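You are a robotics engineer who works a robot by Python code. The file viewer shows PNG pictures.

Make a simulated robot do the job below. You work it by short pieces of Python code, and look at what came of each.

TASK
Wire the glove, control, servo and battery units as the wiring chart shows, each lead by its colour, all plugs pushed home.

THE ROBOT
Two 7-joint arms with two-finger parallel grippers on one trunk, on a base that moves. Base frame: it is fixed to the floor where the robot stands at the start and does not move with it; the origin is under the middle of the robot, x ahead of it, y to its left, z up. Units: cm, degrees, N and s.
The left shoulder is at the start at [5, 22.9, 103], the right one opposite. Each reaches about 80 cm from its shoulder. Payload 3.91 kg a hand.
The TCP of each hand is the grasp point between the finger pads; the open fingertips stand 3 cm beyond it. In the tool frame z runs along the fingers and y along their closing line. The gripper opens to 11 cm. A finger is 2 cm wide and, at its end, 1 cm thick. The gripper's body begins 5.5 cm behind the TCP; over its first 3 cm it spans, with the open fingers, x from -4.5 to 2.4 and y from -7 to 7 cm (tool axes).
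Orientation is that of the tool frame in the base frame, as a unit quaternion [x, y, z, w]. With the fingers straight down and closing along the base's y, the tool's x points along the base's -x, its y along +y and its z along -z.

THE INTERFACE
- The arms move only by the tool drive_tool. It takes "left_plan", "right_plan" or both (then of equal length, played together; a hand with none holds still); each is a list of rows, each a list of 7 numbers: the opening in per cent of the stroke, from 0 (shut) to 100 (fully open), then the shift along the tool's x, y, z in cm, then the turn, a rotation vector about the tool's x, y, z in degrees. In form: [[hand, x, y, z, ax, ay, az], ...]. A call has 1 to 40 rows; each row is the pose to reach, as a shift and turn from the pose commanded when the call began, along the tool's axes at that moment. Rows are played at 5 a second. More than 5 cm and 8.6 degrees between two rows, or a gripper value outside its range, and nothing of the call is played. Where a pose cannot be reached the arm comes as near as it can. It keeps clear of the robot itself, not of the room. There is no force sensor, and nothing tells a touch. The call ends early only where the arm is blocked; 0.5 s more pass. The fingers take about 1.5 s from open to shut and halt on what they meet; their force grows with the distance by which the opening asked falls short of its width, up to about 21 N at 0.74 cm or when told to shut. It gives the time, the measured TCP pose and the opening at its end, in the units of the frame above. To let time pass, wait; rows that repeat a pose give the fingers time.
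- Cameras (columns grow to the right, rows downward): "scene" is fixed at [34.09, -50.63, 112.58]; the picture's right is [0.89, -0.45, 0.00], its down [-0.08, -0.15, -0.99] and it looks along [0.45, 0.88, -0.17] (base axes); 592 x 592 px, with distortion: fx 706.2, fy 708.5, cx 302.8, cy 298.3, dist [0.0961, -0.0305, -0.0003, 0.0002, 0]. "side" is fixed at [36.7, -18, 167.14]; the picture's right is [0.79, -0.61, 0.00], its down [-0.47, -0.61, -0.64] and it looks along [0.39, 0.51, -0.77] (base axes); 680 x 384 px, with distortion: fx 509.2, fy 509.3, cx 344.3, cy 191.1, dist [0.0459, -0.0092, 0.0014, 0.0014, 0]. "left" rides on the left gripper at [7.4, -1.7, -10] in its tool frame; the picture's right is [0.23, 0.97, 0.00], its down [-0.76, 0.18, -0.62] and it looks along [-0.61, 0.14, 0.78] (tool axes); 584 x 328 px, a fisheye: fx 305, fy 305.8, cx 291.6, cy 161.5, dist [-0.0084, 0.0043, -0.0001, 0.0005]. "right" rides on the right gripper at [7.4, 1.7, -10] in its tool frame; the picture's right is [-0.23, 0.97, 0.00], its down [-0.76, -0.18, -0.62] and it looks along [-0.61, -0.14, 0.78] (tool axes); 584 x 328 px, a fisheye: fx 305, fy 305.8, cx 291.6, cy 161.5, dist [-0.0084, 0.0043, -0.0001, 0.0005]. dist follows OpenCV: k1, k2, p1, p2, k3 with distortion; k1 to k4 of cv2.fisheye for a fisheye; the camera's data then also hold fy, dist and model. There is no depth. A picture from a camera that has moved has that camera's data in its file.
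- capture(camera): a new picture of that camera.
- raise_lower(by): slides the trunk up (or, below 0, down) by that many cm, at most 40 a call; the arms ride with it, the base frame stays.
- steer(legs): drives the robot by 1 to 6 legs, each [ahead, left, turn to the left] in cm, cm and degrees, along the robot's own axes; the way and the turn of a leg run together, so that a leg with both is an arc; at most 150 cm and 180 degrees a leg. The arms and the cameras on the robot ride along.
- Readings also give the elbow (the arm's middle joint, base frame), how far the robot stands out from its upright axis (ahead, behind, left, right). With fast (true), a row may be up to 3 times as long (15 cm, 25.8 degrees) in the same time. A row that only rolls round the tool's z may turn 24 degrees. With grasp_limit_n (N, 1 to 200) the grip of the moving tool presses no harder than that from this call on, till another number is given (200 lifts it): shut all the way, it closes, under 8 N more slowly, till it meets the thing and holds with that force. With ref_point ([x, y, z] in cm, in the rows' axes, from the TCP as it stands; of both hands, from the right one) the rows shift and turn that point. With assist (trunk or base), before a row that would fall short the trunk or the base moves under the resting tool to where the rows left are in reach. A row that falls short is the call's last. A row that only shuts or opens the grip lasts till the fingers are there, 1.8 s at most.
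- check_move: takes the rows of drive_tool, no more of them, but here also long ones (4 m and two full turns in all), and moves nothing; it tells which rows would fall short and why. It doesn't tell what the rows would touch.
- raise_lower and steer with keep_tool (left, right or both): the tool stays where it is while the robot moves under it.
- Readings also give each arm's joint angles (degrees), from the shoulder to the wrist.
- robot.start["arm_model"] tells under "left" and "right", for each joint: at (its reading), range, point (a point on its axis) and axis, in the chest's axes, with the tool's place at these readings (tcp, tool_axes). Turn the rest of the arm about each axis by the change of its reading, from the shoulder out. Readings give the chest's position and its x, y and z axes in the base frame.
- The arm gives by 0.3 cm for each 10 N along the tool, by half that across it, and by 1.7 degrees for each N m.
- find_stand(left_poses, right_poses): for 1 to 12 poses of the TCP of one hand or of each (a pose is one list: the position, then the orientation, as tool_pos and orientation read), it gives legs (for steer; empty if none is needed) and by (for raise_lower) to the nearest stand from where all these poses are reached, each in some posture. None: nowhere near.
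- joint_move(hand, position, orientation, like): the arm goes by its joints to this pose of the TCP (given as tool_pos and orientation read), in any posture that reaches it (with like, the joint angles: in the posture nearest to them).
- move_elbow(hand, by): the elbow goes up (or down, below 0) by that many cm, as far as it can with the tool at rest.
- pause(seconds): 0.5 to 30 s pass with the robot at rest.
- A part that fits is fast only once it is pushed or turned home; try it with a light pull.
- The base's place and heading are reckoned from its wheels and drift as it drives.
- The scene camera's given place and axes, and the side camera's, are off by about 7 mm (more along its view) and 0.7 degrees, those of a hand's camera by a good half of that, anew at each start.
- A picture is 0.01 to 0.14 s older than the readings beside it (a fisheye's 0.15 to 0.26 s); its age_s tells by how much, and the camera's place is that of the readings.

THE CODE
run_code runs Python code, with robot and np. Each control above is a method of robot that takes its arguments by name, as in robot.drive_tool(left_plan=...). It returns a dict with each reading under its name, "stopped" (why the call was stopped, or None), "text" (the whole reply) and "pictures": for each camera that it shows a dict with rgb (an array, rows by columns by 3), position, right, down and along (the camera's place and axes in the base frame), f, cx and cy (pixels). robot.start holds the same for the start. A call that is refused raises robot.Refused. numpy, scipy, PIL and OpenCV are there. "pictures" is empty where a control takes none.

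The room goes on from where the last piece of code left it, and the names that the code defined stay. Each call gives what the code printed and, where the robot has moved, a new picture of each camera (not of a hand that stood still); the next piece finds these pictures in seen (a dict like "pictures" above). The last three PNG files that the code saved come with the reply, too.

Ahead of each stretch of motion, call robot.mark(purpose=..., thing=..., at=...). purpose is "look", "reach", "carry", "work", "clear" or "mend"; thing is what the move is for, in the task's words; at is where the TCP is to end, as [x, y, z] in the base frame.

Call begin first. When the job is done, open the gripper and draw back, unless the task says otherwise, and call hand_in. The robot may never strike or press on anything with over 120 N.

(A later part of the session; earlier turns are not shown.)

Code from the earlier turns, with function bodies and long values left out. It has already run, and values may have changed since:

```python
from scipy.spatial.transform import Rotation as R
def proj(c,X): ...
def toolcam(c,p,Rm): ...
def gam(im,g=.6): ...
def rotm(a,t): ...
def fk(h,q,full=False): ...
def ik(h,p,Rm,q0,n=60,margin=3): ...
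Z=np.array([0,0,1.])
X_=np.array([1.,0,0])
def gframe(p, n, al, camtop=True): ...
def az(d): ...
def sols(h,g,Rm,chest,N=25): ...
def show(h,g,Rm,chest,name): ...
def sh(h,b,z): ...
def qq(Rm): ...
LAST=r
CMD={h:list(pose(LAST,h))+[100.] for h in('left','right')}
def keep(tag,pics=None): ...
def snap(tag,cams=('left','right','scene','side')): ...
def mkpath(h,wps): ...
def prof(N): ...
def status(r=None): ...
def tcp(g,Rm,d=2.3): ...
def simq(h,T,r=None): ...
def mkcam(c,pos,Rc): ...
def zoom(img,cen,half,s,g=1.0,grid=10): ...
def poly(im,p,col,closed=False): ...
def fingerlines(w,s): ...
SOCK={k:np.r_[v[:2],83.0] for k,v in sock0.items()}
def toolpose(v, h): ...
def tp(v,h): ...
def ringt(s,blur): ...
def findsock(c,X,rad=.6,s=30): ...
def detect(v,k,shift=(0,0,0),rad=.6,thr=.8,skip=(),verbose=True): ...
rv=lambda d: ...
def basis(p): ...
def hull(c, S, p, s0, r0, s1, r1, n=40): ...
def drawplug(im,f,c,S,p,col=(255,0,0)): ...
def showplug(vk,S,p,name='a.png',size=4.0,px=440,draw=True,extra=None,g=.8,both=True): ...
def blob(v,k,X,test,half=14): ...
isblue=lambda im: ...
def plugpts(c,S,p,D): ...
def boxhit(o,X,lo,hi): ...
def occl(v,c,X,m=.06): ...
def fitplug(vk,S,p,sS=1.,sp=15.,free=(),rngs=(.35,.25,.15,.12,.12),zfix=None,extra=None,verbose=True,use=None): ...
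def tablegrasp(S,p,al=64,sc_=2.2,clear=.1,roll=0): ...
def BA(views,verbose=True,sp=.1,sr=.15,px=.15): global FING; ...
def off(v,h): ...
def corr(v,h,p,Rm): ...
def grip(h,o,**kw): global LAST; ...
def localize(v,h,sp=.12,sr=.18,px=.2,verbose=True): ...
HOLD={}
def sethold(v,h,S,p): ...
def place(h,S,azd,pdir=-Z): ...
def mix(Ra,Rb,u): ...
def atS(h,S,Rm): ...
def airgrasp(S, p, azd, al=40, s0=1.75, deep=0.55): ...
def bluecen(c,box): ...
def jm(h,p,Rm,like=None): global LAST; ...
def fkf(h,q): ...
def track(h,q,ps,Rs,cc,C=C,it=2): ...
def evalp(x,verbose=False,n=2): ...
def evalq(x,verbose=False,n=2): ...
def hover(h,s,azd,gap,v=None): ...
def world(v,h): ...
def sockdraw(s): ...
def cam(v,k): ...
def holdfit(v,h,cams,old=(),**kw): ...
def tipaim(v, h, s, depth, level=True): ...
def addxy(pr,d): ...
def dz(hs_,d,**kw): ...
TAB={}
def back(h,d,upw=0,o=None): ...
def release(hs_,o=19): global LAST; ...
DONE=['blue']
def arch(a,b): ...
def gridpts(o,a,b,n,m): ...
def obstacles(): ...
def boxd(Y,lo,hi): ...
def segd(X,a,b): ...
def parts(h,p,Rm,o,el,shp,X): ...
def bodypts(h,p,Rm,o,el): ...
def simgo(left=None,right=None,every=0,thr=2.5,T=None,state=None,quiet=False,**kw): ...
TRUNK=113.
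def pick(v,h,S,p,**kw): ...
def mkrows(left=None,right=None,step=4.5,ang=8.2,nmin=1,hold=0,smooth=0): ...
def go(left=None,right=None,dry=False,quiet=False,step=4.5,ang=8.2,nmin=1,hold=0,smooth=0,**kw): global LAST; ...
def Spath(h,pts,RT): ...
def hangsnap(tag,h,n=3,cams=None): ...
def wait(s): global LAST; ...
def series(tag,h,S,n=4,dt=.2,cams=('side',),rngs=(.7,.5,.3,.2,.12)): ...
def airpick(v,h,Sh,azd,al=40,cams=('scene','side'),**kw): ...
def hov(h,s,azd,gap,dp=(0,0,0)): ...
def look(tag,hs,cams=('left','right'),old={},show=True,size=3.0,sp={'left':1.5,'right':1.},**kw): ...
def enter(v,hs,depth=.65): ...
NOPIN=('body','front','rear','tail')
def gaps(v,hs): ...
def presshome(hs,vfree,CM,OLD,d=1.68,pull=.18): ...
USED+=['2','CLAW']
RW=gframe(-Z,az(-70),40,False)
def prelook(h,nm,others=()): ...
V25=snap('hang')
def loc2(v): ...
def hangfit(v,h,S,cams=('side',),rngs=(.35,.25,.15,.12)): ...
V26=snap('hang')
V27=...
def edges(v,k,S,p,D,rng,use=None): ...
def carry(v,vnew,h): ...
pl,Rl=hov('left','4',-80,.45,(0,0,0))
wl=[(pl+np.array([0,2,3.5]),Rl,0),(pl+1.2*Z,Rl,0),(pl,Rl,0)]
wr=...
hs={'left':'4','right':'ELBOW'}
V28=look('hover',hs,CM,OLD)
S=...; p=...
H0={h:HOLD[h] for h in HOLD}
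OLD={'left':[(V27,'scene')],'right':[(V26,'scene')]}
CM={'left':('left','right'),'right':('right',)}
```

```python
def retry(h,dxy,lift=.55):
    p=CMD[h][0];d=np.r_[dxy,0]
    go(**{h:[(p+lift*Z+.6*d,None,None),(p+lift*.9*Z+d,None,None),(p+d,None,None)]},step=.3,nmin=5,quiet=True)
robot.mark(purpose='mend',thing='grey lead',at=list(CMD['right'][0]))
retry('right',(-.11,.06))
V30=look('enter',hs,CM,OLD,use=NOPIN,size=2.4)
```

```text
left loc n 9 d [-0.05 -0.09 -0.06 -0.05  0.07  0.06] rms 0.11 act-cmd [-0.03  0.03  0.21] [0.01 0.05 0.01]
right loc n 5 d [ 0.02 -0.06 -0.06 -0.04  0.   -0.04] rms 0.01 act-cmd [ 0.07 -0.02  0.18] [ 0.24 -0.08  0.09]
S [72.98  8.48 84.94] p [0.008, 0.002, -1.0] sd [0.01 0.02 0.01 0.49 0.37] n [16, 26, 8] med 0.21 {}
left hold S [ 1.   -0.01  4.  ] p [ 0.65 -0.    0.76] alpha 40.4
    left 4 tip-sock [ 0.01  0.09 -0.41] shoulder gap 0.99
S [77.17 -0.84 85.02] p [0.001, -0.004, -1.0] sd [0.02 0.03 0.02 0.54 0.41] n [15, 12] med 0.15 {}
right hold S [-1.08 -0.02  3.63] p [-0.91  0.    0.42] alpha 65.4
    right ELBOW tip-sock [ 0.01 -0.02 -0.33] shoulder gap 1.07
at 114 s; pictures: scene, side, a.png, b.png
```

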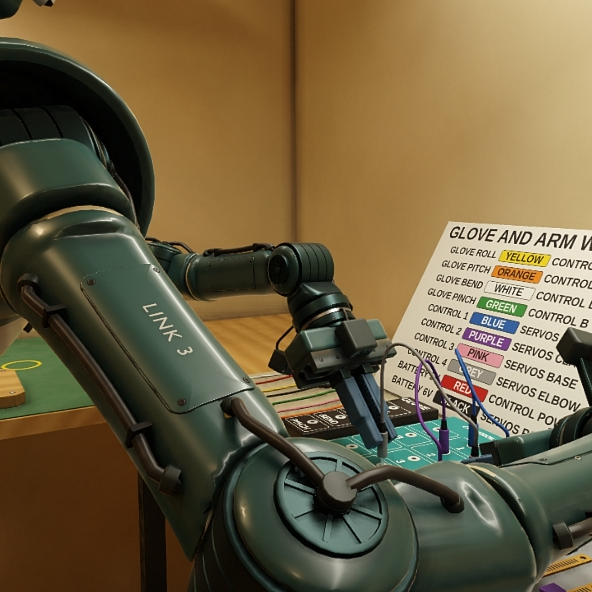

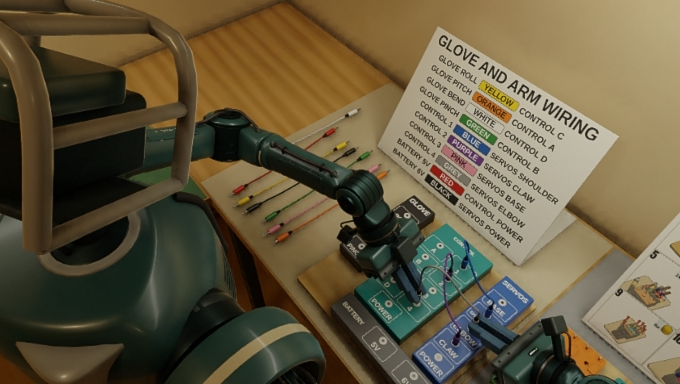

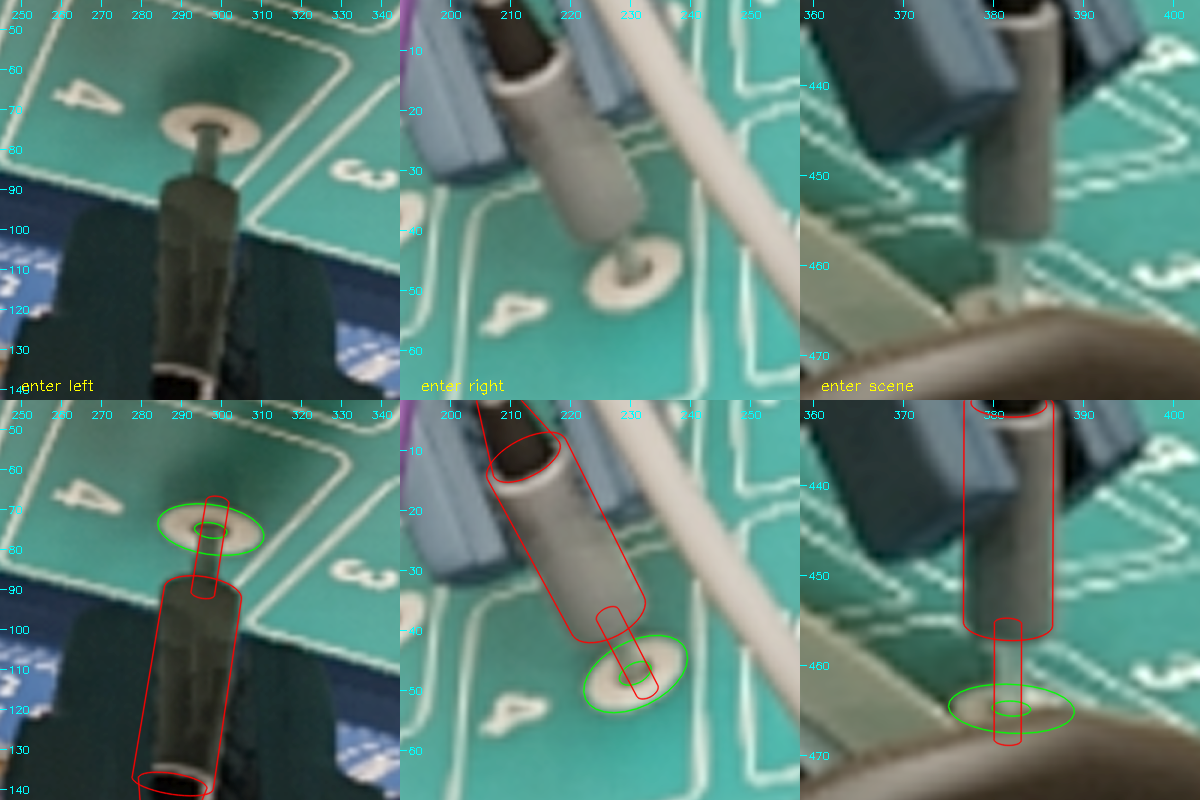

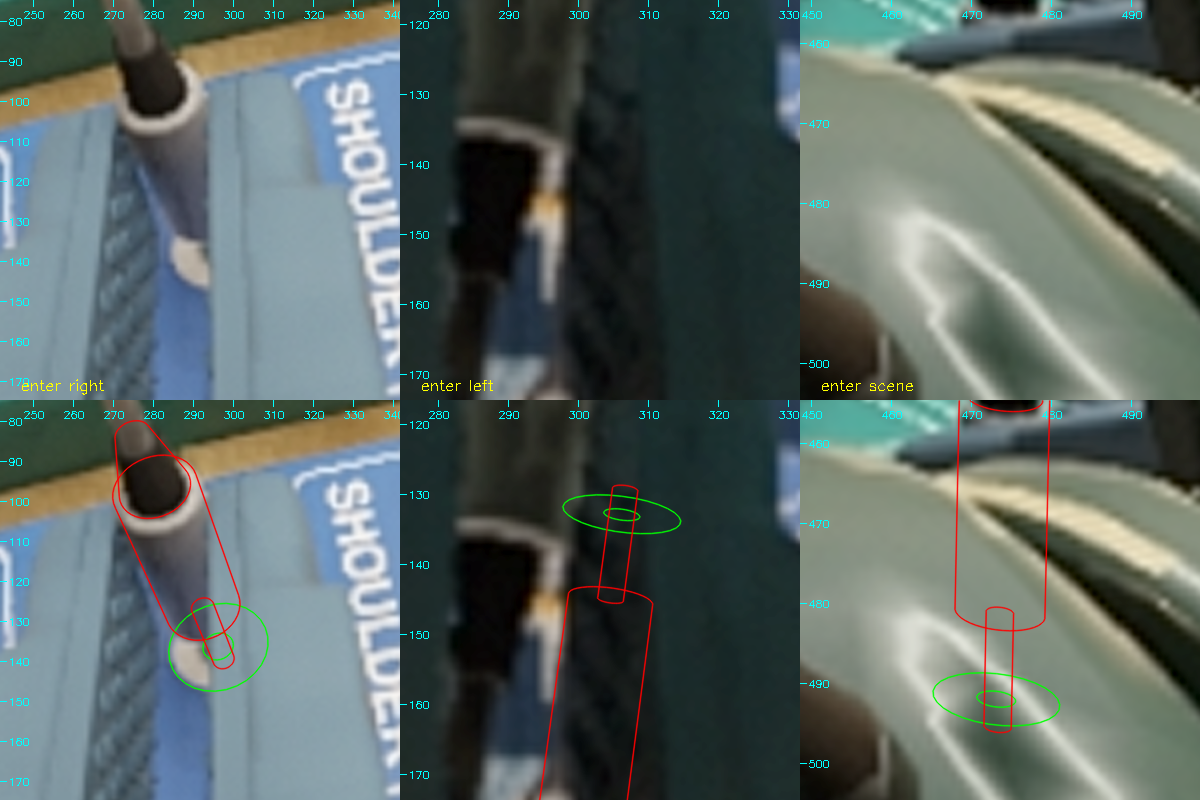

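```python
robot.mark(purpose='work',thing='grey lead',at=list(CMD['left'][0]-Z))
V31=presshome(hs,V28,CM,OLD,d=1.72)
```

```text
left loc n 8 d [ 0.03 -0.01 -0.02 -0.01  0.12  0.01] rms 0.11 act-cmd [-0.07  0.07  0.91] [-0.68 -0.45 -0.03]
right loc n 6 d [ 0.02 -0.01 -0.13 -0.07  0.03 -0.04] rms 0.09 act-cmd [ 0.05 -0.03  0.82] [ 0.9  -0.45  0.1 ]
S [72.97  8.41 83.96] p [0.014, -0.018, -1.0] sd [0.01 0.02 0.01 0.46 0.37] n [17, 28, 7] med 0.21 {}
left hold S [ 0.95 -0.02  4.04] p [ 0.64 -0.01  0.77] alpha 39.9
    left 4 tip-sock [ 0.01 -0.01 -1.4 ] shoulder gap 0.00
S [77.19 -0.8  83.97] p [0.007, 0.01, -1.0] sd [0.02 0.03 0.02 0.61 0.42] n [16, 12] med 0.17 {}
right hold S [-1.07 -0.    3.66] p [-0.91 -0.    0.42] alpha 65.2
    right ELBOW tip-sock [ 0.04  0.04 -1.38] shoulder gap 0.02
gaps {'left': np.float64(0.0028323071666562782), 'right': np.float64(0.01667411742310776)} lag {'left': np.float64(0.9463755322831986), 'right': np.float64(0.9496017209213221)}
left loc n 8 d [ 0.03  0.04 -0.03 -0.29 -0.16  0.05] rms 0.13 act-cmd [-0.02  0.01 -0.19] [ 0.08  0.1  -0.04]
right loc n 6 d [ 0.03 -0.09 -0.09  0.33  0.05 -0.01] rms 0.12 act-cmd [ 0.07  0.03 -0.26] [0.04 0.02 0.01]
S [72.99  8.4  83.95] p [0.006, -0.004, -1.0] sd [0.01 0.02 0.01 0.47 0.37] n [17, 24, 7] med 0.21 {}
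left hold S [ 0.95 -0.01  4.03] p [ 0.64 -0.    0.77] alpha 40.0
    left 4 tip-sock [ 0.02  0.   -1.4 ] shoulder gap -0.00
S [77.2  -0.78 83.98] p [-0.001, -0.004, -1.0] sd [0.02 0.03 0.02 0.61 0.42] n [16, 12] med 0.13 {}
right hold S [-1.07 -0.    3.66] p [-0.91 -0.    0.42] alpha 65.2
    right ELBOW tip-sock [ 0.03  0.04 -1.38] shoulder gap 0.02
after pull {'left': np.float64(-0.002432625532136967), 'right': np.float64(0.024817588290929393)} lag {'left': np.float64(-0.15675308434862245), 'right': np.float64(-0.1286352759025391)}
at 116 s; pictures: scene, right, left, side, a.png, b.png
```

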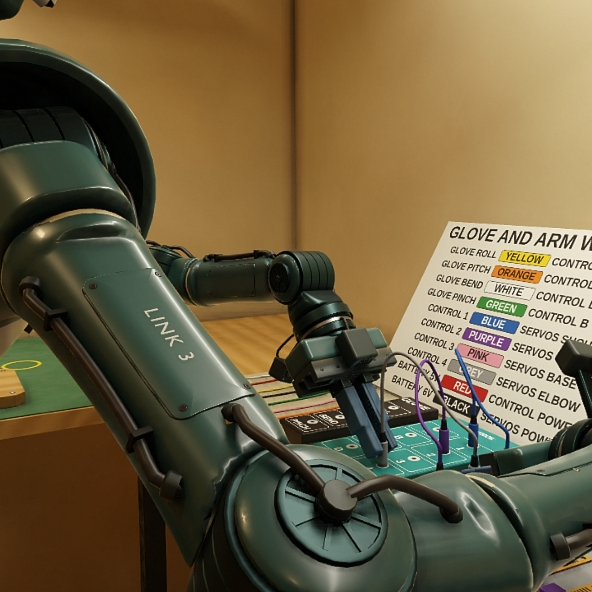

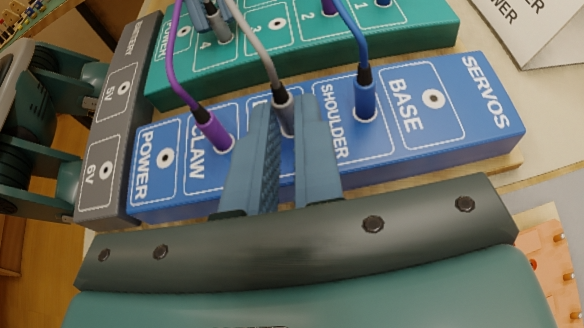

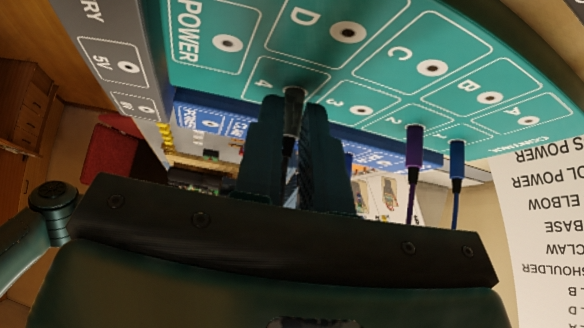

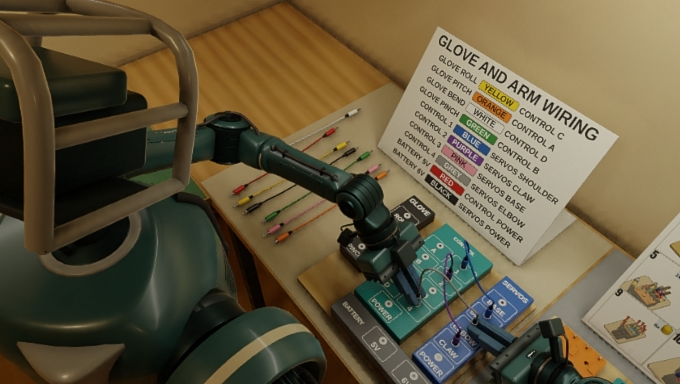

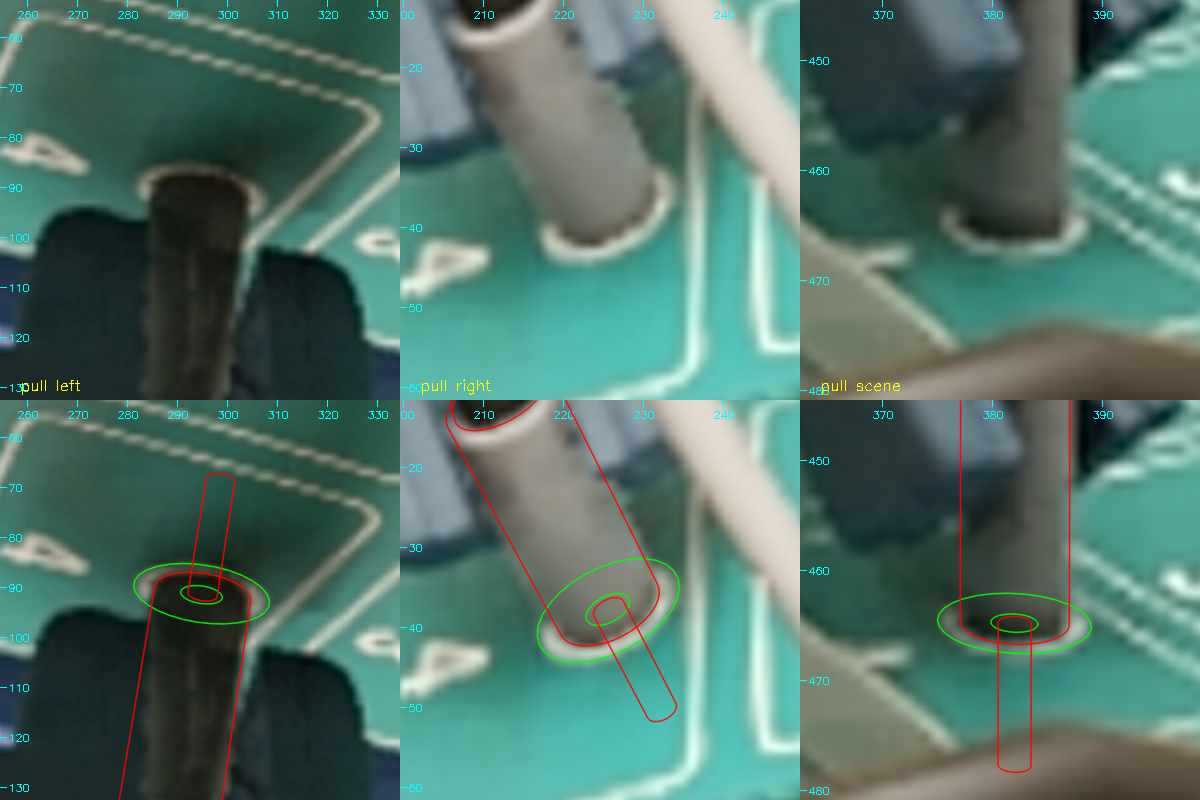

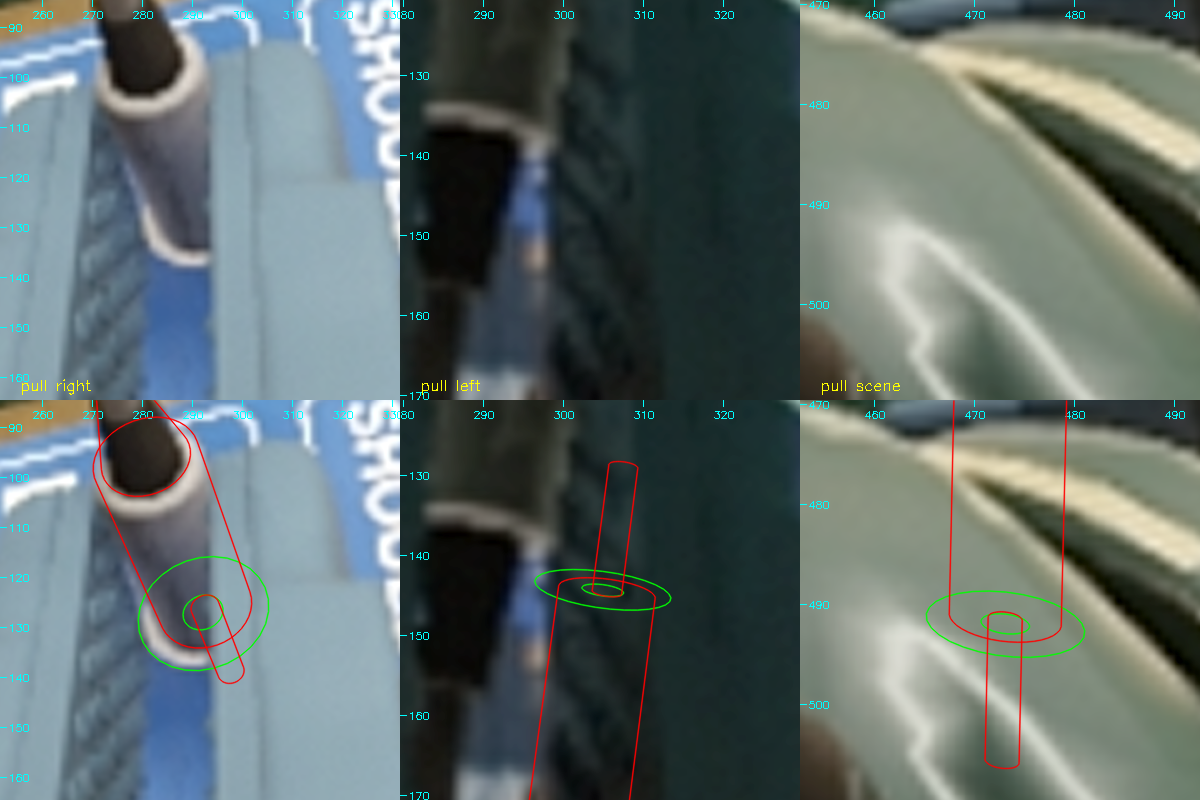

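```python
USED+=['4','ELBOW'];DONE.append('grey')
import copy
class Dry:
    def __enter__(s): s.c=copy.deepcopy(CMD);s.h=dict(HOLD);s.q={h:np.array(LAST[h+'_joint angles']) for h in CMD};return s
    def __exit__(s,*a): CMD.update(s.c);HOLD.update(s.h)
    def go(s,left=None,right=None,every=0,thr=2.5,**kw):
        rows,T=mkrows(left,right,**kw);s.q=simgo(T=T,state=s.q,every=every,thr=thr)
        for h,(p,rr,o) in T.items(): CMD[h]=[p[-1],rr[-1].as_matrix(),float(o[-1])]
    def elbow(s,h,by):
        cc=np.array([31.5,22.7,TRUNK]);q=s.q[h].copy();z0=fkf(h,q)[2][3][2]
        for i in range(400):
            pp,RR,pts,axs=fkf(h,q)
            if (pts[3][2]-z0-by)*np.sign(by)>=0:break
            J=np.vstack([np.cross(axs,pp-pts).T,20*axs.T]);n=np.linalg.svd(J)[2][-1];dzq=np.r_[np.cross(axs[:3],pts[3]-pts[:3])[:,2],0,0,0,0]@n
            q=track(h,q+n*np.sign(dzq*by)*.7,[CMD[h][0]],[CMD[h][1]],cc)[0][0]
        s.q[h]=q;print('elbow ->',q.round())
def nomhold(al,sc_=2.25):
    pg,Rg=tablegrasp(np.array([0,0,80.48]),X_,al=al,sc_=sc_);return Rg.T@(np.array([0,0,80.48])-pg),Rg.T@X_
pg,Rg=tablegrasp(*TAB['pink'],al=64,sc_=2.25);R0=CMD['right'][1]
wl=[back('left',3,0,19),(np.array([72,22,98.]),mix(CMD['left'][1],RW,.5),30),(np.array([73,42,99.]),RW,36),(np.array([75,57,97.]),RW,36)]
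wr=[back('right',2.3,.3,19),(np.array([78.5,-6,96.]),mix(R0,Rg,.15),19),(np.array([80,3,105.]),mix(R0,Rg,.48),17),(np.array([82,22,102.]),mix(R0,Rg,.85),16),(pg+np.array([-2,-1,8]),Rg,15.5),(pg+np.array([-1,0,3.]),Rg,15.5)]
for by in(0,10):
  with Dry() as d:
    print('--- elbow',by)
    for h in CMD:CMD[h][2]=19
    if by:d.elbow('right',by)
    d.go(wl,wr,step=4);d.go(right=[(pg,Rg,0)]);HOLD['right']=nomhold(64)
    pT,RT=place('right',(78,19,109),100)
    d.go(right=Spath('right',[((89.5,40.3,85),.03),((84.5,39.5,93.5),.3),((75.5,38,98),.72),((72,37,101),.92),((72,35.5,106),1),((78,19,109),1)],RT),step=3,smooth=4.35)
    pr,Rr=hov('right','BASE',90,.45);d.go(right=[(pr+np.array([-2,6,19]),mix(CMD['right'][1],Rr,.7),0),(pr+np.array([0,-.8,9]),Rr,0),(pr+np.array([0,0,2.5]),Rr,0),(pr,Rr,0)])
```

```text
--- elbow 0
left 27 rows; margins [100.  28.  67.  27.  53.  40. 117.] maxerr 0.00 end [ 59.  67. -53.  96. 111. -75. -55.] [ 42.  75. 107.] 
     near: {'finger/units': (1.0, 0.0), 'finger/grey': (0.5, 0.0)}
right 27 rows; margins [74. 12. 68. 40. 41.  6. 77.] maxerr 0.00 end [ 72. -11. -79.  53.  43. -81.  71.] [ 67.  12. 104.] 
     near: {'finger/units': (0.7, 0.0), 'palm/stuff': (2.1, 0.0), 'finger/blue': (1.5, 0.0), 'finger/purple': (1.4, 0.0), 'finger/grey': (0.5, 0.0)}
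     hand-hand (7.5, 24.0)
right 1 rows; margins [ 98.  10.  67.  45. 121.  34. 101.] maxerr 0.00 end [ 70. -13. -80.  47.  42. -76.  69.] [ 66.  13. 103.] 
     near: {'finger/table': (0.5, 1.0)}
     hand-hand (9.7, 0.0)
right 37 rows; margins [95. 10. 67. 36. 67. 10. 17.] maxerr 0.00 end [  50.   20.   -6.   99.   97. -105.  146.] [64. -7. 96.] 
     near: {'finger/table': (0.5, 0.0), 'elbow/grey': (0.6, 18.5), 'elbow/purple': (2.2, 21.5), 'elbow/units': (1.3, 28.0)}
     hand-hand (9.4, 5.5)
right 11 rows; margins [ 96.  43. 138.  45.  64.   3.  26.] maxerr 0.00 end [  30.   33.    7.   68.   91. -105.   98.] [ 56. -14.  91.] 
     near: {'finger/blue': (2.0, 11.0), 'elbow/stuff': (1.2, 11.0), 'finger/units': (2.4, 11.0)}
     hand-hand (37.8, 0.0)
--- elbow 10
elbow -> [ 40.  75. -62.  87. 151. -65.  77.]
left 27 rows; margins [100.  28.  67.  27.  53.  40. 117.] maxerr 0.00 end [ 59.  67. -53.  96. 111. -75. -55.] [ 42.  75. 107.] 
     near: {'finger/units': (1.0, 0.0), 'finger/grey': (0.5, 0.0)}
right 27 rows; margins [83. 12. 56. 40. 12. 19. 82.] maxerr 0.00 end [ 78. -11. -91.  53.  55. -76.  76.] [ 68.  12. 107.] 
     near: {'finger/units': (0.7, 0.0), 'palm/stuff': (2.1, 0.0), 'finger/blue': (1.5, 0.0), 'finger/purple': (1.4, 0.0), 'finger/grey': (0.5, 0.0)}
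     hand-hand (7.5, 24.0)
right 1 rows; margins [ 92.  10.  54.  45. 109.  39.  96.] maxerr 0.00 end [ 75. -13. -93.  47.  54. -72.  73.] [ 67.  13. 105.] 
     near: {'finger/table': (0.5, 1.0)}
     hand-hand (9.7, 0.0)
right 37 rows; margins [88. 10. 54. 36. 51. 26. 16.] maxerr 0.00 end [ 56.  38. -25.  99. 113. -86. 141.] [ 63. -15. 101.] 
     near: {'finger/table': (0.5, 0.0), 'elbow/grey': (2.4, 21.0)}
     hand-hand (9.4, 5.5)
right 11 rows; margins [ 97.  61. 122.  45.  46.  20.  31.] maxerr 0.00 end [ 31.  47. -16.  68. 113. -91.  95.] [ 55. -20.  96.] 
     near: {'finger/blue': (2.0, 11.0), 'finger/units': (2.4, 11.0)}
     hand-hand (37.8, 0.0)
at 116 s; pictures: none, as the robot has not moved
```

```python
wr=[back('right',2.3,.3,19),(np.array([77.5,-6,96.]),R0,19),(np.array([77,4,107.]),R0,17),(np.array([77,28,106.]),mix(R0,Rg,.2),16),(pg+np.array([-4,-1.5,11]),mix(R0,Rg,.8),15.5),(pg+np.array([-1,0,3.]),Rg,15.5)]
wl=[back('left',3,0,19),(np.array([72,22,98.]),mix(CMD['left'][1],RW,.5),30),(np.array([73,44,99.]),RW,36),(np.array([75,57,97.]),RW,36)]
def peelpink(RT): return Spath('right',[((89.5,40.3,85),.0),((84.5,39.8,93.5),.12),((75.5,38.5,98.5),.45),((72.5,37.5,101.5),.68),((72.5,35.5,106.5),.8),((78,19,109),1)],RT)
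with Dry() as d:
    for h in CMD:CMD[h][2]=19
    d.go(wl,wr,step=4,every=0);d.go(right=[(pg,Rg,0)]);HOLD['right']=nomhold(64)
    pT,RT=place('right',(78,19,109),100)
    d.go(right=peelpink(RT),step=3,smooth=4.35,every=4)
    pr,Rr=hov('right','BASE',90,.45);d.go(right=[(pr+np.array([-2,6,19]),mix(CMD['right'][1],Rr,.7),0),(pr+np.array([0,-.8,9]),Rr,0),(pr+np.array([0,0,2.5]),Rr,0),(pr,Rr,0)])
```

```text
left 33 rows; margins [100.  28.  67.  27.  53.  40. 117.] maxerr 0.00 end [ 59.  67. -53.  96. 111. -75. -55.] [ 42.  75. 107.] 
     near: {'finger/units': (1.0, 0.0), 'finger/grey': (0.5, 0.0)}
right 33 rows; margins [74. 12. 55. 35. 34. 27. 31.] maxerr 0.00 end [ 78. -11. -92.  53.  55. -76.  76.] [ 68.  12. 107.] 
     near: {'finger/units': (0.7, 0.0), 'palm/stuff': (2.1, 0.0), 'finger/blue': (1.5, 0.0), 'finger/purple': (1.4, 0.0), 'finger/grey': (0.5, 0.0)}
     hand-hand (1.3, 14.0)
right 1 rows; margins [ 92.  10.  54.  45. 109.  39.  96.] maxerr 0.00 end [ 76. -13. -93.  47.  54. -72.  73.] [ 67.  13. 105.] 
     near: {'finger/table': (0.5, 1.0)}
     hand-hand (9.7, 0.0)
right 34 rows; margins [85. 10. 54. 41. 52. 21. 26.] maxerr 0.00 end [ 56.  38. -25.  99. 112. -86. 141.] [ 63. -15. 100.] 
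     near: {'finger/table': (0.5, 0.0)}
    [88. 40. 83.] [ 76. -13. -93.  47.  54. -72.  73.] [ 67.  13. 105.]
    [86. 40. 88.] [ 80. -10. -91.  56.  56. -78.  76.] [ 68.  12. 108.]
    [82. 40. 97.] [ 85.  -4. -80.  69.  66. -90.  87.] [ 69.   9. 111.]
    [ 78.  39. 100.] [ 83.   1. -71.  78.  74. -94. 102.] [ 70.   6. 110.]
    [ 75.  38. 102.] [ 79.   5. -63.  86.  81. -93. 116.] [ 70.   4. 108.]
    [ 73.  37. 104.] [ 73.  10. -56.  93.  85. -89. 129.] [ 70.   1. 105.]
    [ 73.  34. 108.] [ 69.  15. -48.  99.  91. -85. 141.] [ 69.  -2. 104.]
    [ 74.  28. 111.] [ 64.  25. -37. 103. 100. -84. 146.] [ 67.  -8. 102.]
    [ 78.  18. 112.] [ 57.  36. -26. 101. 110. -86. 142.] [ 64. -14. 101.]
     hand-hand (9.7, 3.5)
right 11 rows; margins [ 97.  61. 122.  45.  47.  19.  31.] maxerr 0.00 end [ 31.  47. -15.  68. 112. -91.  95.] [ 55. -20.  95.] 
     near: {'finger/blue': (2.0, 11.0), 'finger/units': (2.4, 11.0)}
     hand-hand (37.8, 0.0)
at 116 s; pictures: none, as the robot has not moved
```

```python
def mkrows(left=None,right=None,step=4.5,ang=8.2,nmin=1,hold=0,smooth=0,span={}):
    F={h:mkpath(h,w) for h,w in(('left',left),('right',right)) if w}
    for N in range(max(nmin,int(smooth)+2 if smooth else 1),41):
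        ok=True;T={}
        for h,f in F.items():
            if h in span:
                a,b=[int(round(x*N)) for x in span[h]];p,r,o=f(np.r_[np.zeros(a),prof(max(1,b-a)),np.ones(N-a-max(1,b-a))][:N+1]) if N>a else f(np.r_[np.zeros(N),1])
            elif smooth:
                uu=np.clip((np.arange(N+1)[:,None]-np.linspace(0,smooth,13)[None])/(N-smooth),0,1)
                p=np.array([f(x)[0].mean(0) for x in uu]);_,r,o=f(uu.mean(1))
            else: p,r,o=f(prof(N))
            T[h]=(p,r,o)
            if np.linalg.norm(np.diff(p,axis=0),axis=1).max()>step or np.degrees((r[1:]*r[:-1].inv()).magnitude()).max()>ang: ok=False
        if ok:break
    assert ok,'too long'
    rows={}
    for h,(p,r,o) in T.items():
        p0,R0,_=CMD[h]
        rr=np.c_[o,(p-p0)@R0,np.degrees((R.from_matrix(R0).inv()*r).as_rotvec())][1:].tolist()
        rows[h+'_plan']=rr+[rr[-1]]*hold
    return rows,T
def go(left=None,right=None,dry=False,quiet=False,step=4.5,ang=8.2,nmin=1,hold=0,smooth=0,span={},**kw):
    global LAST
    rows,T=mkrows(left,right,step,ang,nmin,hold,smooth,span)
    c=robot.check_move(**rows);n=len(list(rows.values())[0])
    if dry or 'every row is in reach' not in c['text']:
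        print(n,'rows;',c['text'])
        if not dry: raise RuntimeError('not in reach')
        return T
    r=robot.drive_tool(**rows,**kw); LAST=r
    for h,(p,rr,o) in T.items(): CMD[h]=[p[-1],rr[-1].as_matrix(),float(o[-1])]
    if r['stopped']: print('STOPPED',r['text']);raise RuntimeError('stopped')
    if not quiet: status()
    return r
with Dry() as d:
    for h in CMD:CMD[h][2]=19
    d.go(wl,wr,step=4.3,span={'left':(0,.55)})
    print(robot.check_move(**mkrows(wl,wr,step=4.3,span={'left':(0,.55)})[0])['text'])
```

```text
left 31 rows; margins [100.  28.  67.  27.  53.  40. 117.] maxerr 0.00 end [ 59.  67. -53.  96. 111. -75. -55.] [ 42.  75. 107.] 
     near: {'finger/units': (1.0, 0.0), 'finger/grey': (0.5, 0.0)}
right 31 rows; margins [74. 12. 55. 35. 34. 27. 31.] maxerr 0.00 end [ 78. -11. -92.  53.  55. -76.  76.] [ 68.  12. 107.] 
     near: {'finger/units': (0.7, 0.0), 'palm/stuff': (2.1, 0.0), 'finger/blue': (1.5, 0.0), 'finger/purple': (1.4, 0.0), 'finger/grey': (0.5, 0.0)}
     hand-hand (8.3, 0.0)
every row is in reach
at 116 s; pictures: scene, side
```

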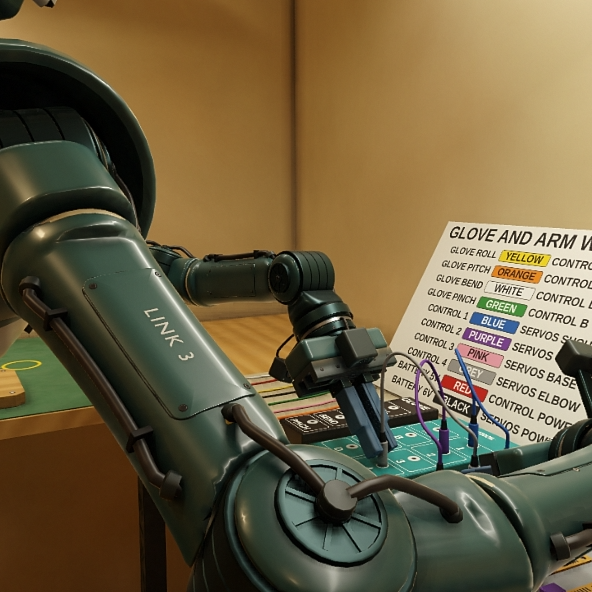

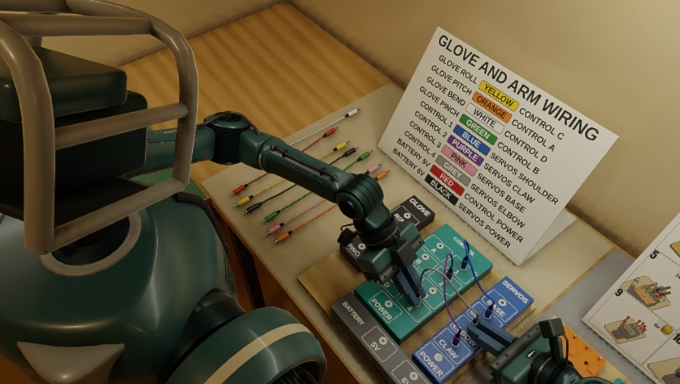

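```python
robot.mark(purpose='clear',thing='grey lead',at=list(wl[-1][0]))
release(hs)
robot.mark(purpose='reach',thing='pink lead',at=list(pg))
go(wl,wr,step=4.3,span={'left':(0,.55)},hold=1)
V32,S,p=prelook('right','pink')
for nm in('orange','green'):
    a,b,_=fitplug([(V32,'right')],*TAB[nm],zfix=80.47,sS=.4,sp=2);print(nm,a-S)
```

```text
left tcp [75.28 56.94 96.89] err [ 0.28 -0.06 -0.11] rot [ 0.06 -0.14  0.07] open 3.91 q [ 59  67 -54  96 111 -74 -55] elb [ 42.  75. 107.]
right tcp [86.9  40.55 86.35] err [0.05 0.29 0.15] rot [ 0.22 -0.12  0.22] open 1.7 q [ 77 -11 -90  52  53 -76  74] elb [ 67.  12. 106.]
t 124.4 chest [31.54, 22.66, 113.19] stopped None
left loc n 1 d [-0.03 -0.01  0.02 -0.02  0.02 -0.04] rms 0.01 act-cmd [ 0.17 -0.06 -0.02] [-0.06 -0.14  0.01]
right loc n 1 d [-0.1  -0.02 -0.05  0.03  0.   -0.06] rms 0.0 act-cmd [0.02 0.25 0.01] [ 0.18 -0.01  0.15]
S [90.49 40.33 80.47] p [1.0, 0.02, -0.0] sd [0.03 0.01 0.02 0.4  0.17] n [45] med 0.23 {}
moved [-0.02  0.01 -0.02]
S [90.85 37.62 80.47] p [1.0, 0.016, 0.0] sd [0.03 0.02 0.02 0.58 0.17] n [36] med 0.19 {}
orange [ 0.36 -2.71 -0.  ]
S [91.73 44.8  80.47] p [0.998, 0.066, -0.002] sd [0.03 0.01 0.02 0.33 0.17] n [52] med 0.25 {}
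green [ 1.24  4.47 -0.  ]
at 124 s; pictures: scene, right, left, side, a.png
```

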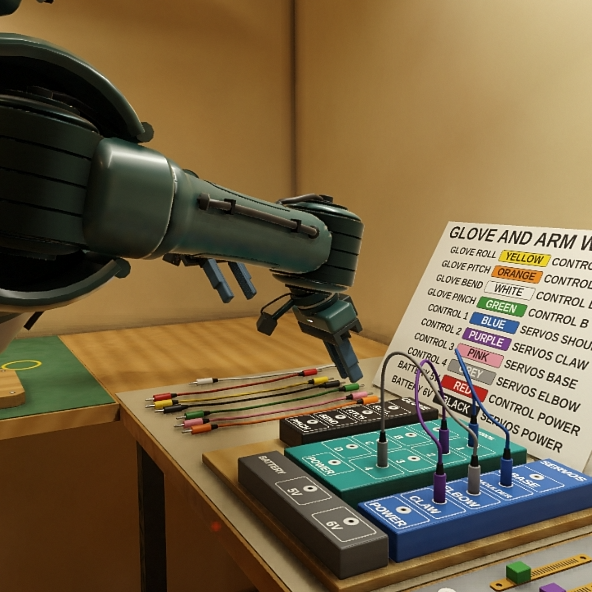

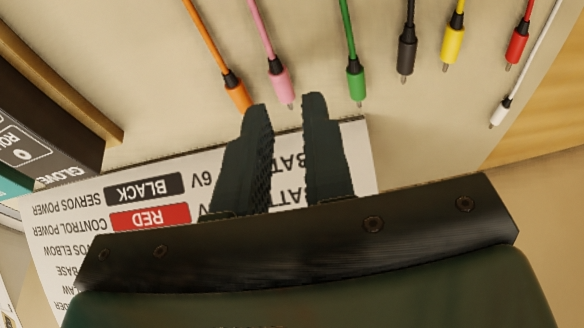

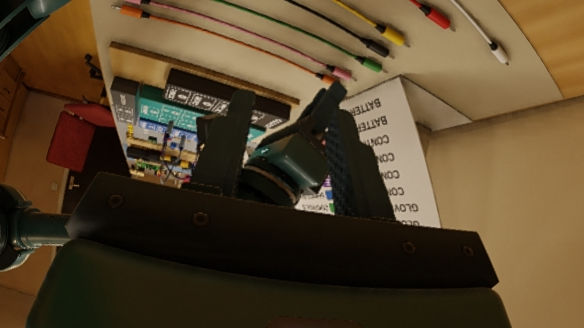

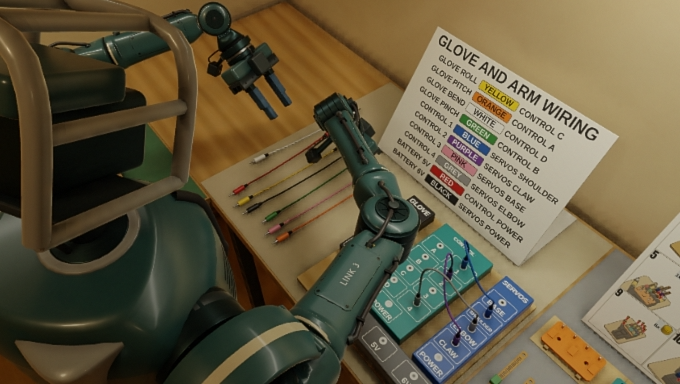

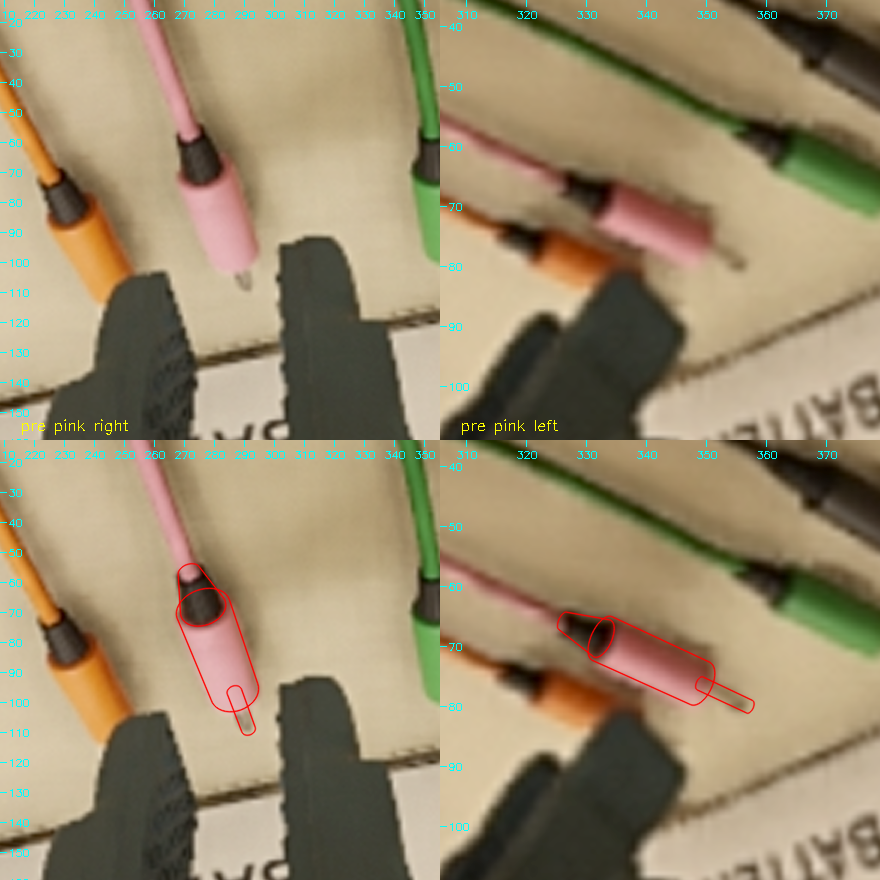

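```python
V33=pick(V32,'right',S+np.array([0,.05,0]),p,al=64,sc_=2.25,clear=.08)
assert .9<LAST['right_opening']<1.08
pT,RT=place('right',(78,19,109),100)
wr=Spath('right',[((89.5,40.3,85),.0),((84.5,40,93.5),.12),((75.5,39,98.5),.45),((72.5,38.2,101.5),.68),((72.5,36,106.5),.8),((78,19,109),1)],RT)
simgo(right=wr,step=3,smooth=4.35)
robot.mark(purpose='carry',thing='pink lead',at=list(pT))
go(right=wr,step=3,smooth=4.35)
Sg=np.array([75.9,21.7,90.9]);pa,Ra=airgrasp(Sg,-Z,-80)
wl=[(pa-6.5*az(-80)+.5*Z,Ra,36)];simgo(left=wl,step=3.5)
robot.mark(purpose='reach',thing='pink lead, second plug',at=list(pa))
go(left=wl,step=3.5);wait(6)
V34=snap('hang');loc2(V34);showplug([(V34,k) for k in('left','side','scene')],Sg,-Z,size=6)
```

```text
right no sockets
open 0.99 hold (array([-1.34,  0.  ,  3.62]), array([-0.9 ,  0.  ,  0.44])) corner z 80.01
right 35 rows; margins [85. 10. 55. 41. 53. 21. 25.] maxerr 0.00 end [ 55.  36. -23.  99. 111. -88. 142.] [ 64. -14. 100.] 
     near: {'finger/table': (0.5, 0.0)}
     hand-hand (9.6, 5.0)
left tcp [75.28 56.95 96.89] err [ 0.28 -0.05 -0.11] rot [ 0.06 -0.14  0.07] open 3.91 q [ 60  67 -53  96 112 -75 -55] elb [ 42.  75. 107.]
right tcp [ 78.41  16.41 111.53] err [-0.05  0.03 -0.27] rot [-0.25 -0.01  0.42] open 0.98 q [ 56  36 -23  99 111 -88 142] elb [ 64. -14. 100.]
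t 133.4 chest [31.59, 22.75, 112.86] stopped None
left 10 rows; margins [104.  58.  81.  35.  53.  40. 117.] maxerr 0.00 end [ 66.  35. -66. 107.  88. -67. -23.] [ 55.  66. 103.] 
     near: {}
     hand-hand (13.7, 10.0)
left tcp [74.31 29.62 94.95] err [-0.19 -0.03 -0.08] rot [0.09 0.13 0.05] open 3.91 q [ 66  36 -67 108  89 -67 -23] elb [ 55.  65. 103.]
right tcp [ 78.4   16.44 111.52] err [-0.06  0.06 -0.28] rot [-0.25 -0.01  0.42] open 0.98 q [ 56  36 -23  99 111 -88 142] elb [ 64. -14. 100.]
t 136.1 chest [31.52, 22.62, 112.97] stopped None
at 142 s; pictures: scene, right, left, side, a.png
```

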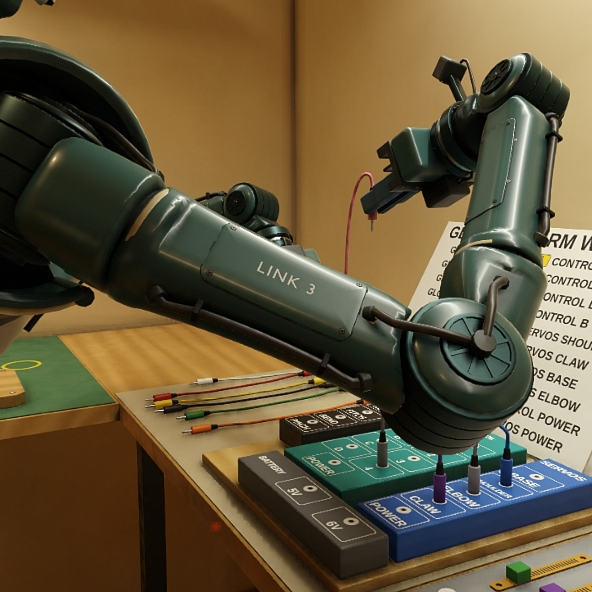

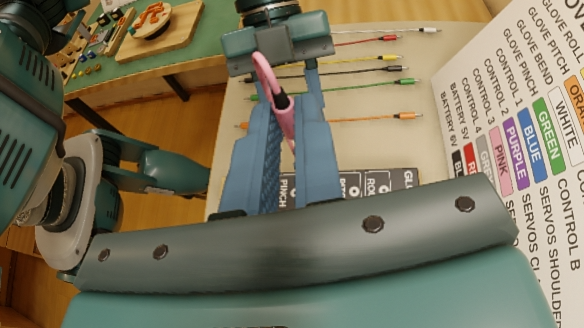

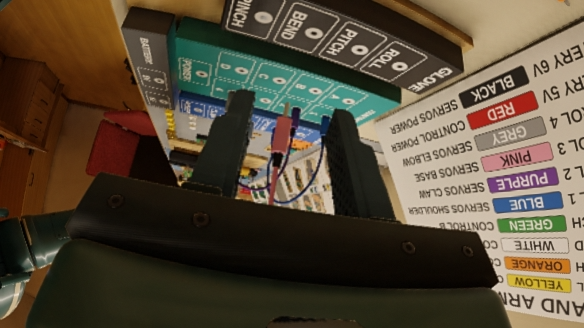

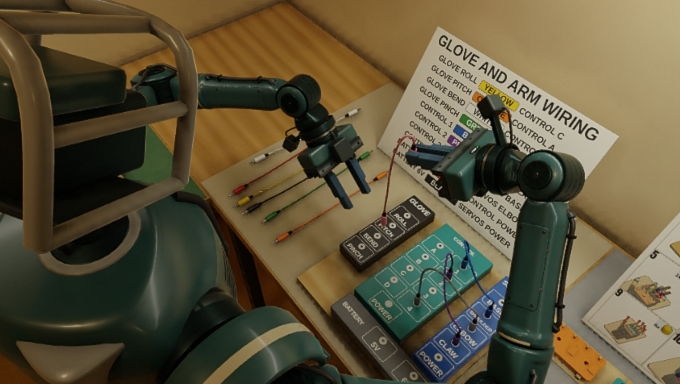

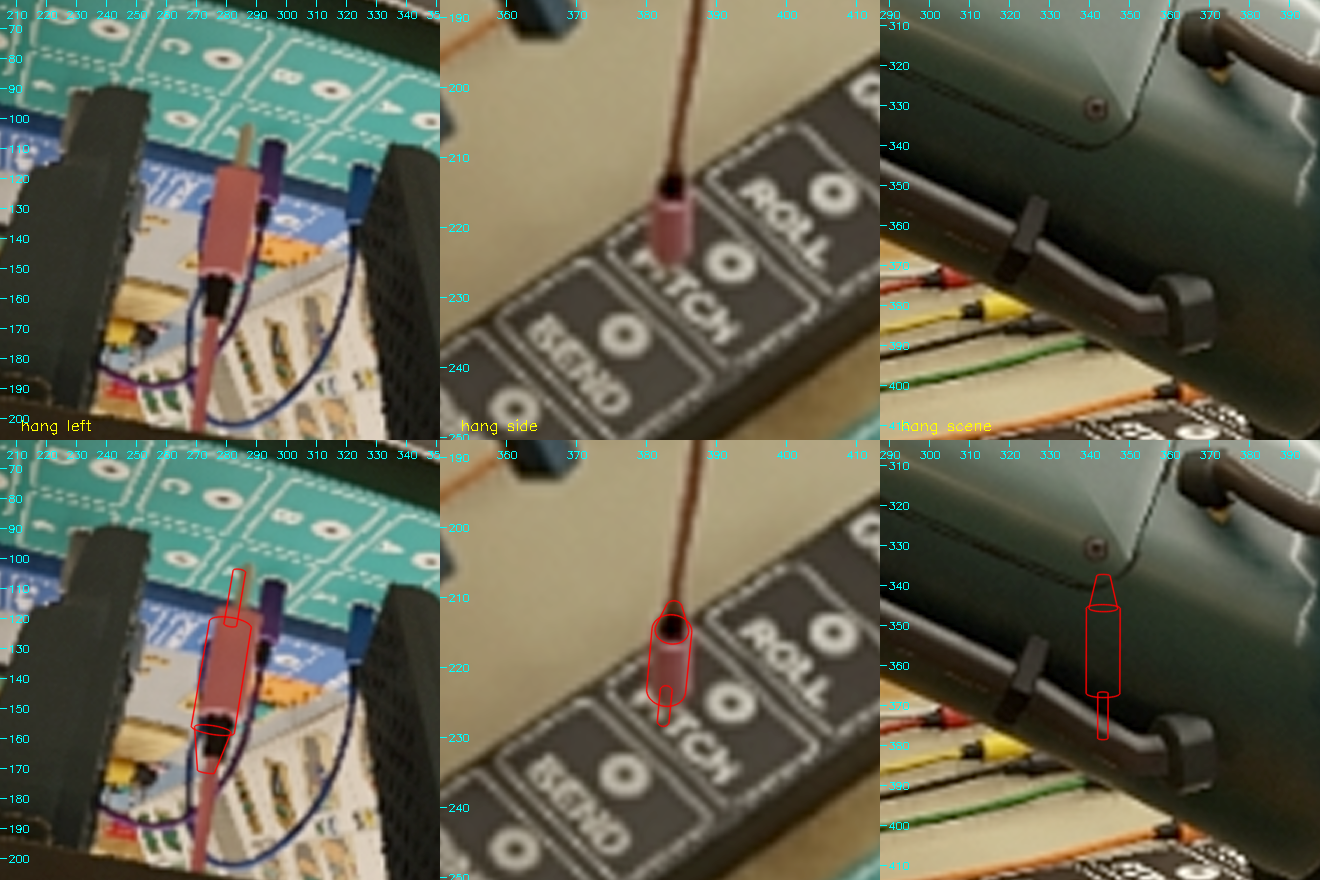

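```python
Sh=hangfit(V34,'left',Sg+np.array([.2,0,-.25]));Sh=hangfit(V34,'left',Sh,rngs=(.15,.12))
showplug([(V34,k) for k in('left','side')],Sh,-Z,'b.png',size=3.5,both=False)
V35=airpick(V34,'left',Sh,-80,cams=())
```

```text
S [76.1  21.74 90.64] p [-0.02, -0.034, -0.999] sd [0.01 0.02 0.02 0.74 0.46] n [46, 50] med 0.22 {}
S [76.09 21.74 90.64] p [-0.006, -0.03, -1.0] sd [0.01 0.02 0.02 0.74 0.47] n [50, 50] med 0.26 {}
open 0.96
left loc n 10 d [ 0.07 -0.05 -0.   -0.04 -0.06  0.15] rms 0.07 act-cmd [0.03 0.09 0.02] [-0.01 -0.06  0.18]
right loc n 1 d [ 0.06 -0.   -0.   -0.   -0.06 -0.02] rms 0.01 act-cmd [ 0.07  0.01 -0.26] [-0.22 -0.03  0.45]
expected (array([1.17, 0.  , 3.86]), array([0.64, 0.  , 0.77]))
S [76.08 22.17 90.8 ] p [0.004, -0.04, -0.999] sd [0.04 0.14 0.08 1.59 0.61] n [28] med 0.21 {}
left hold S [ 1.39 -0.05  3.47] p [ 0.61 -0.01  0.79] alpha 37.7
at 144 s; pictures: scene, left, side, b.png, a.png
```

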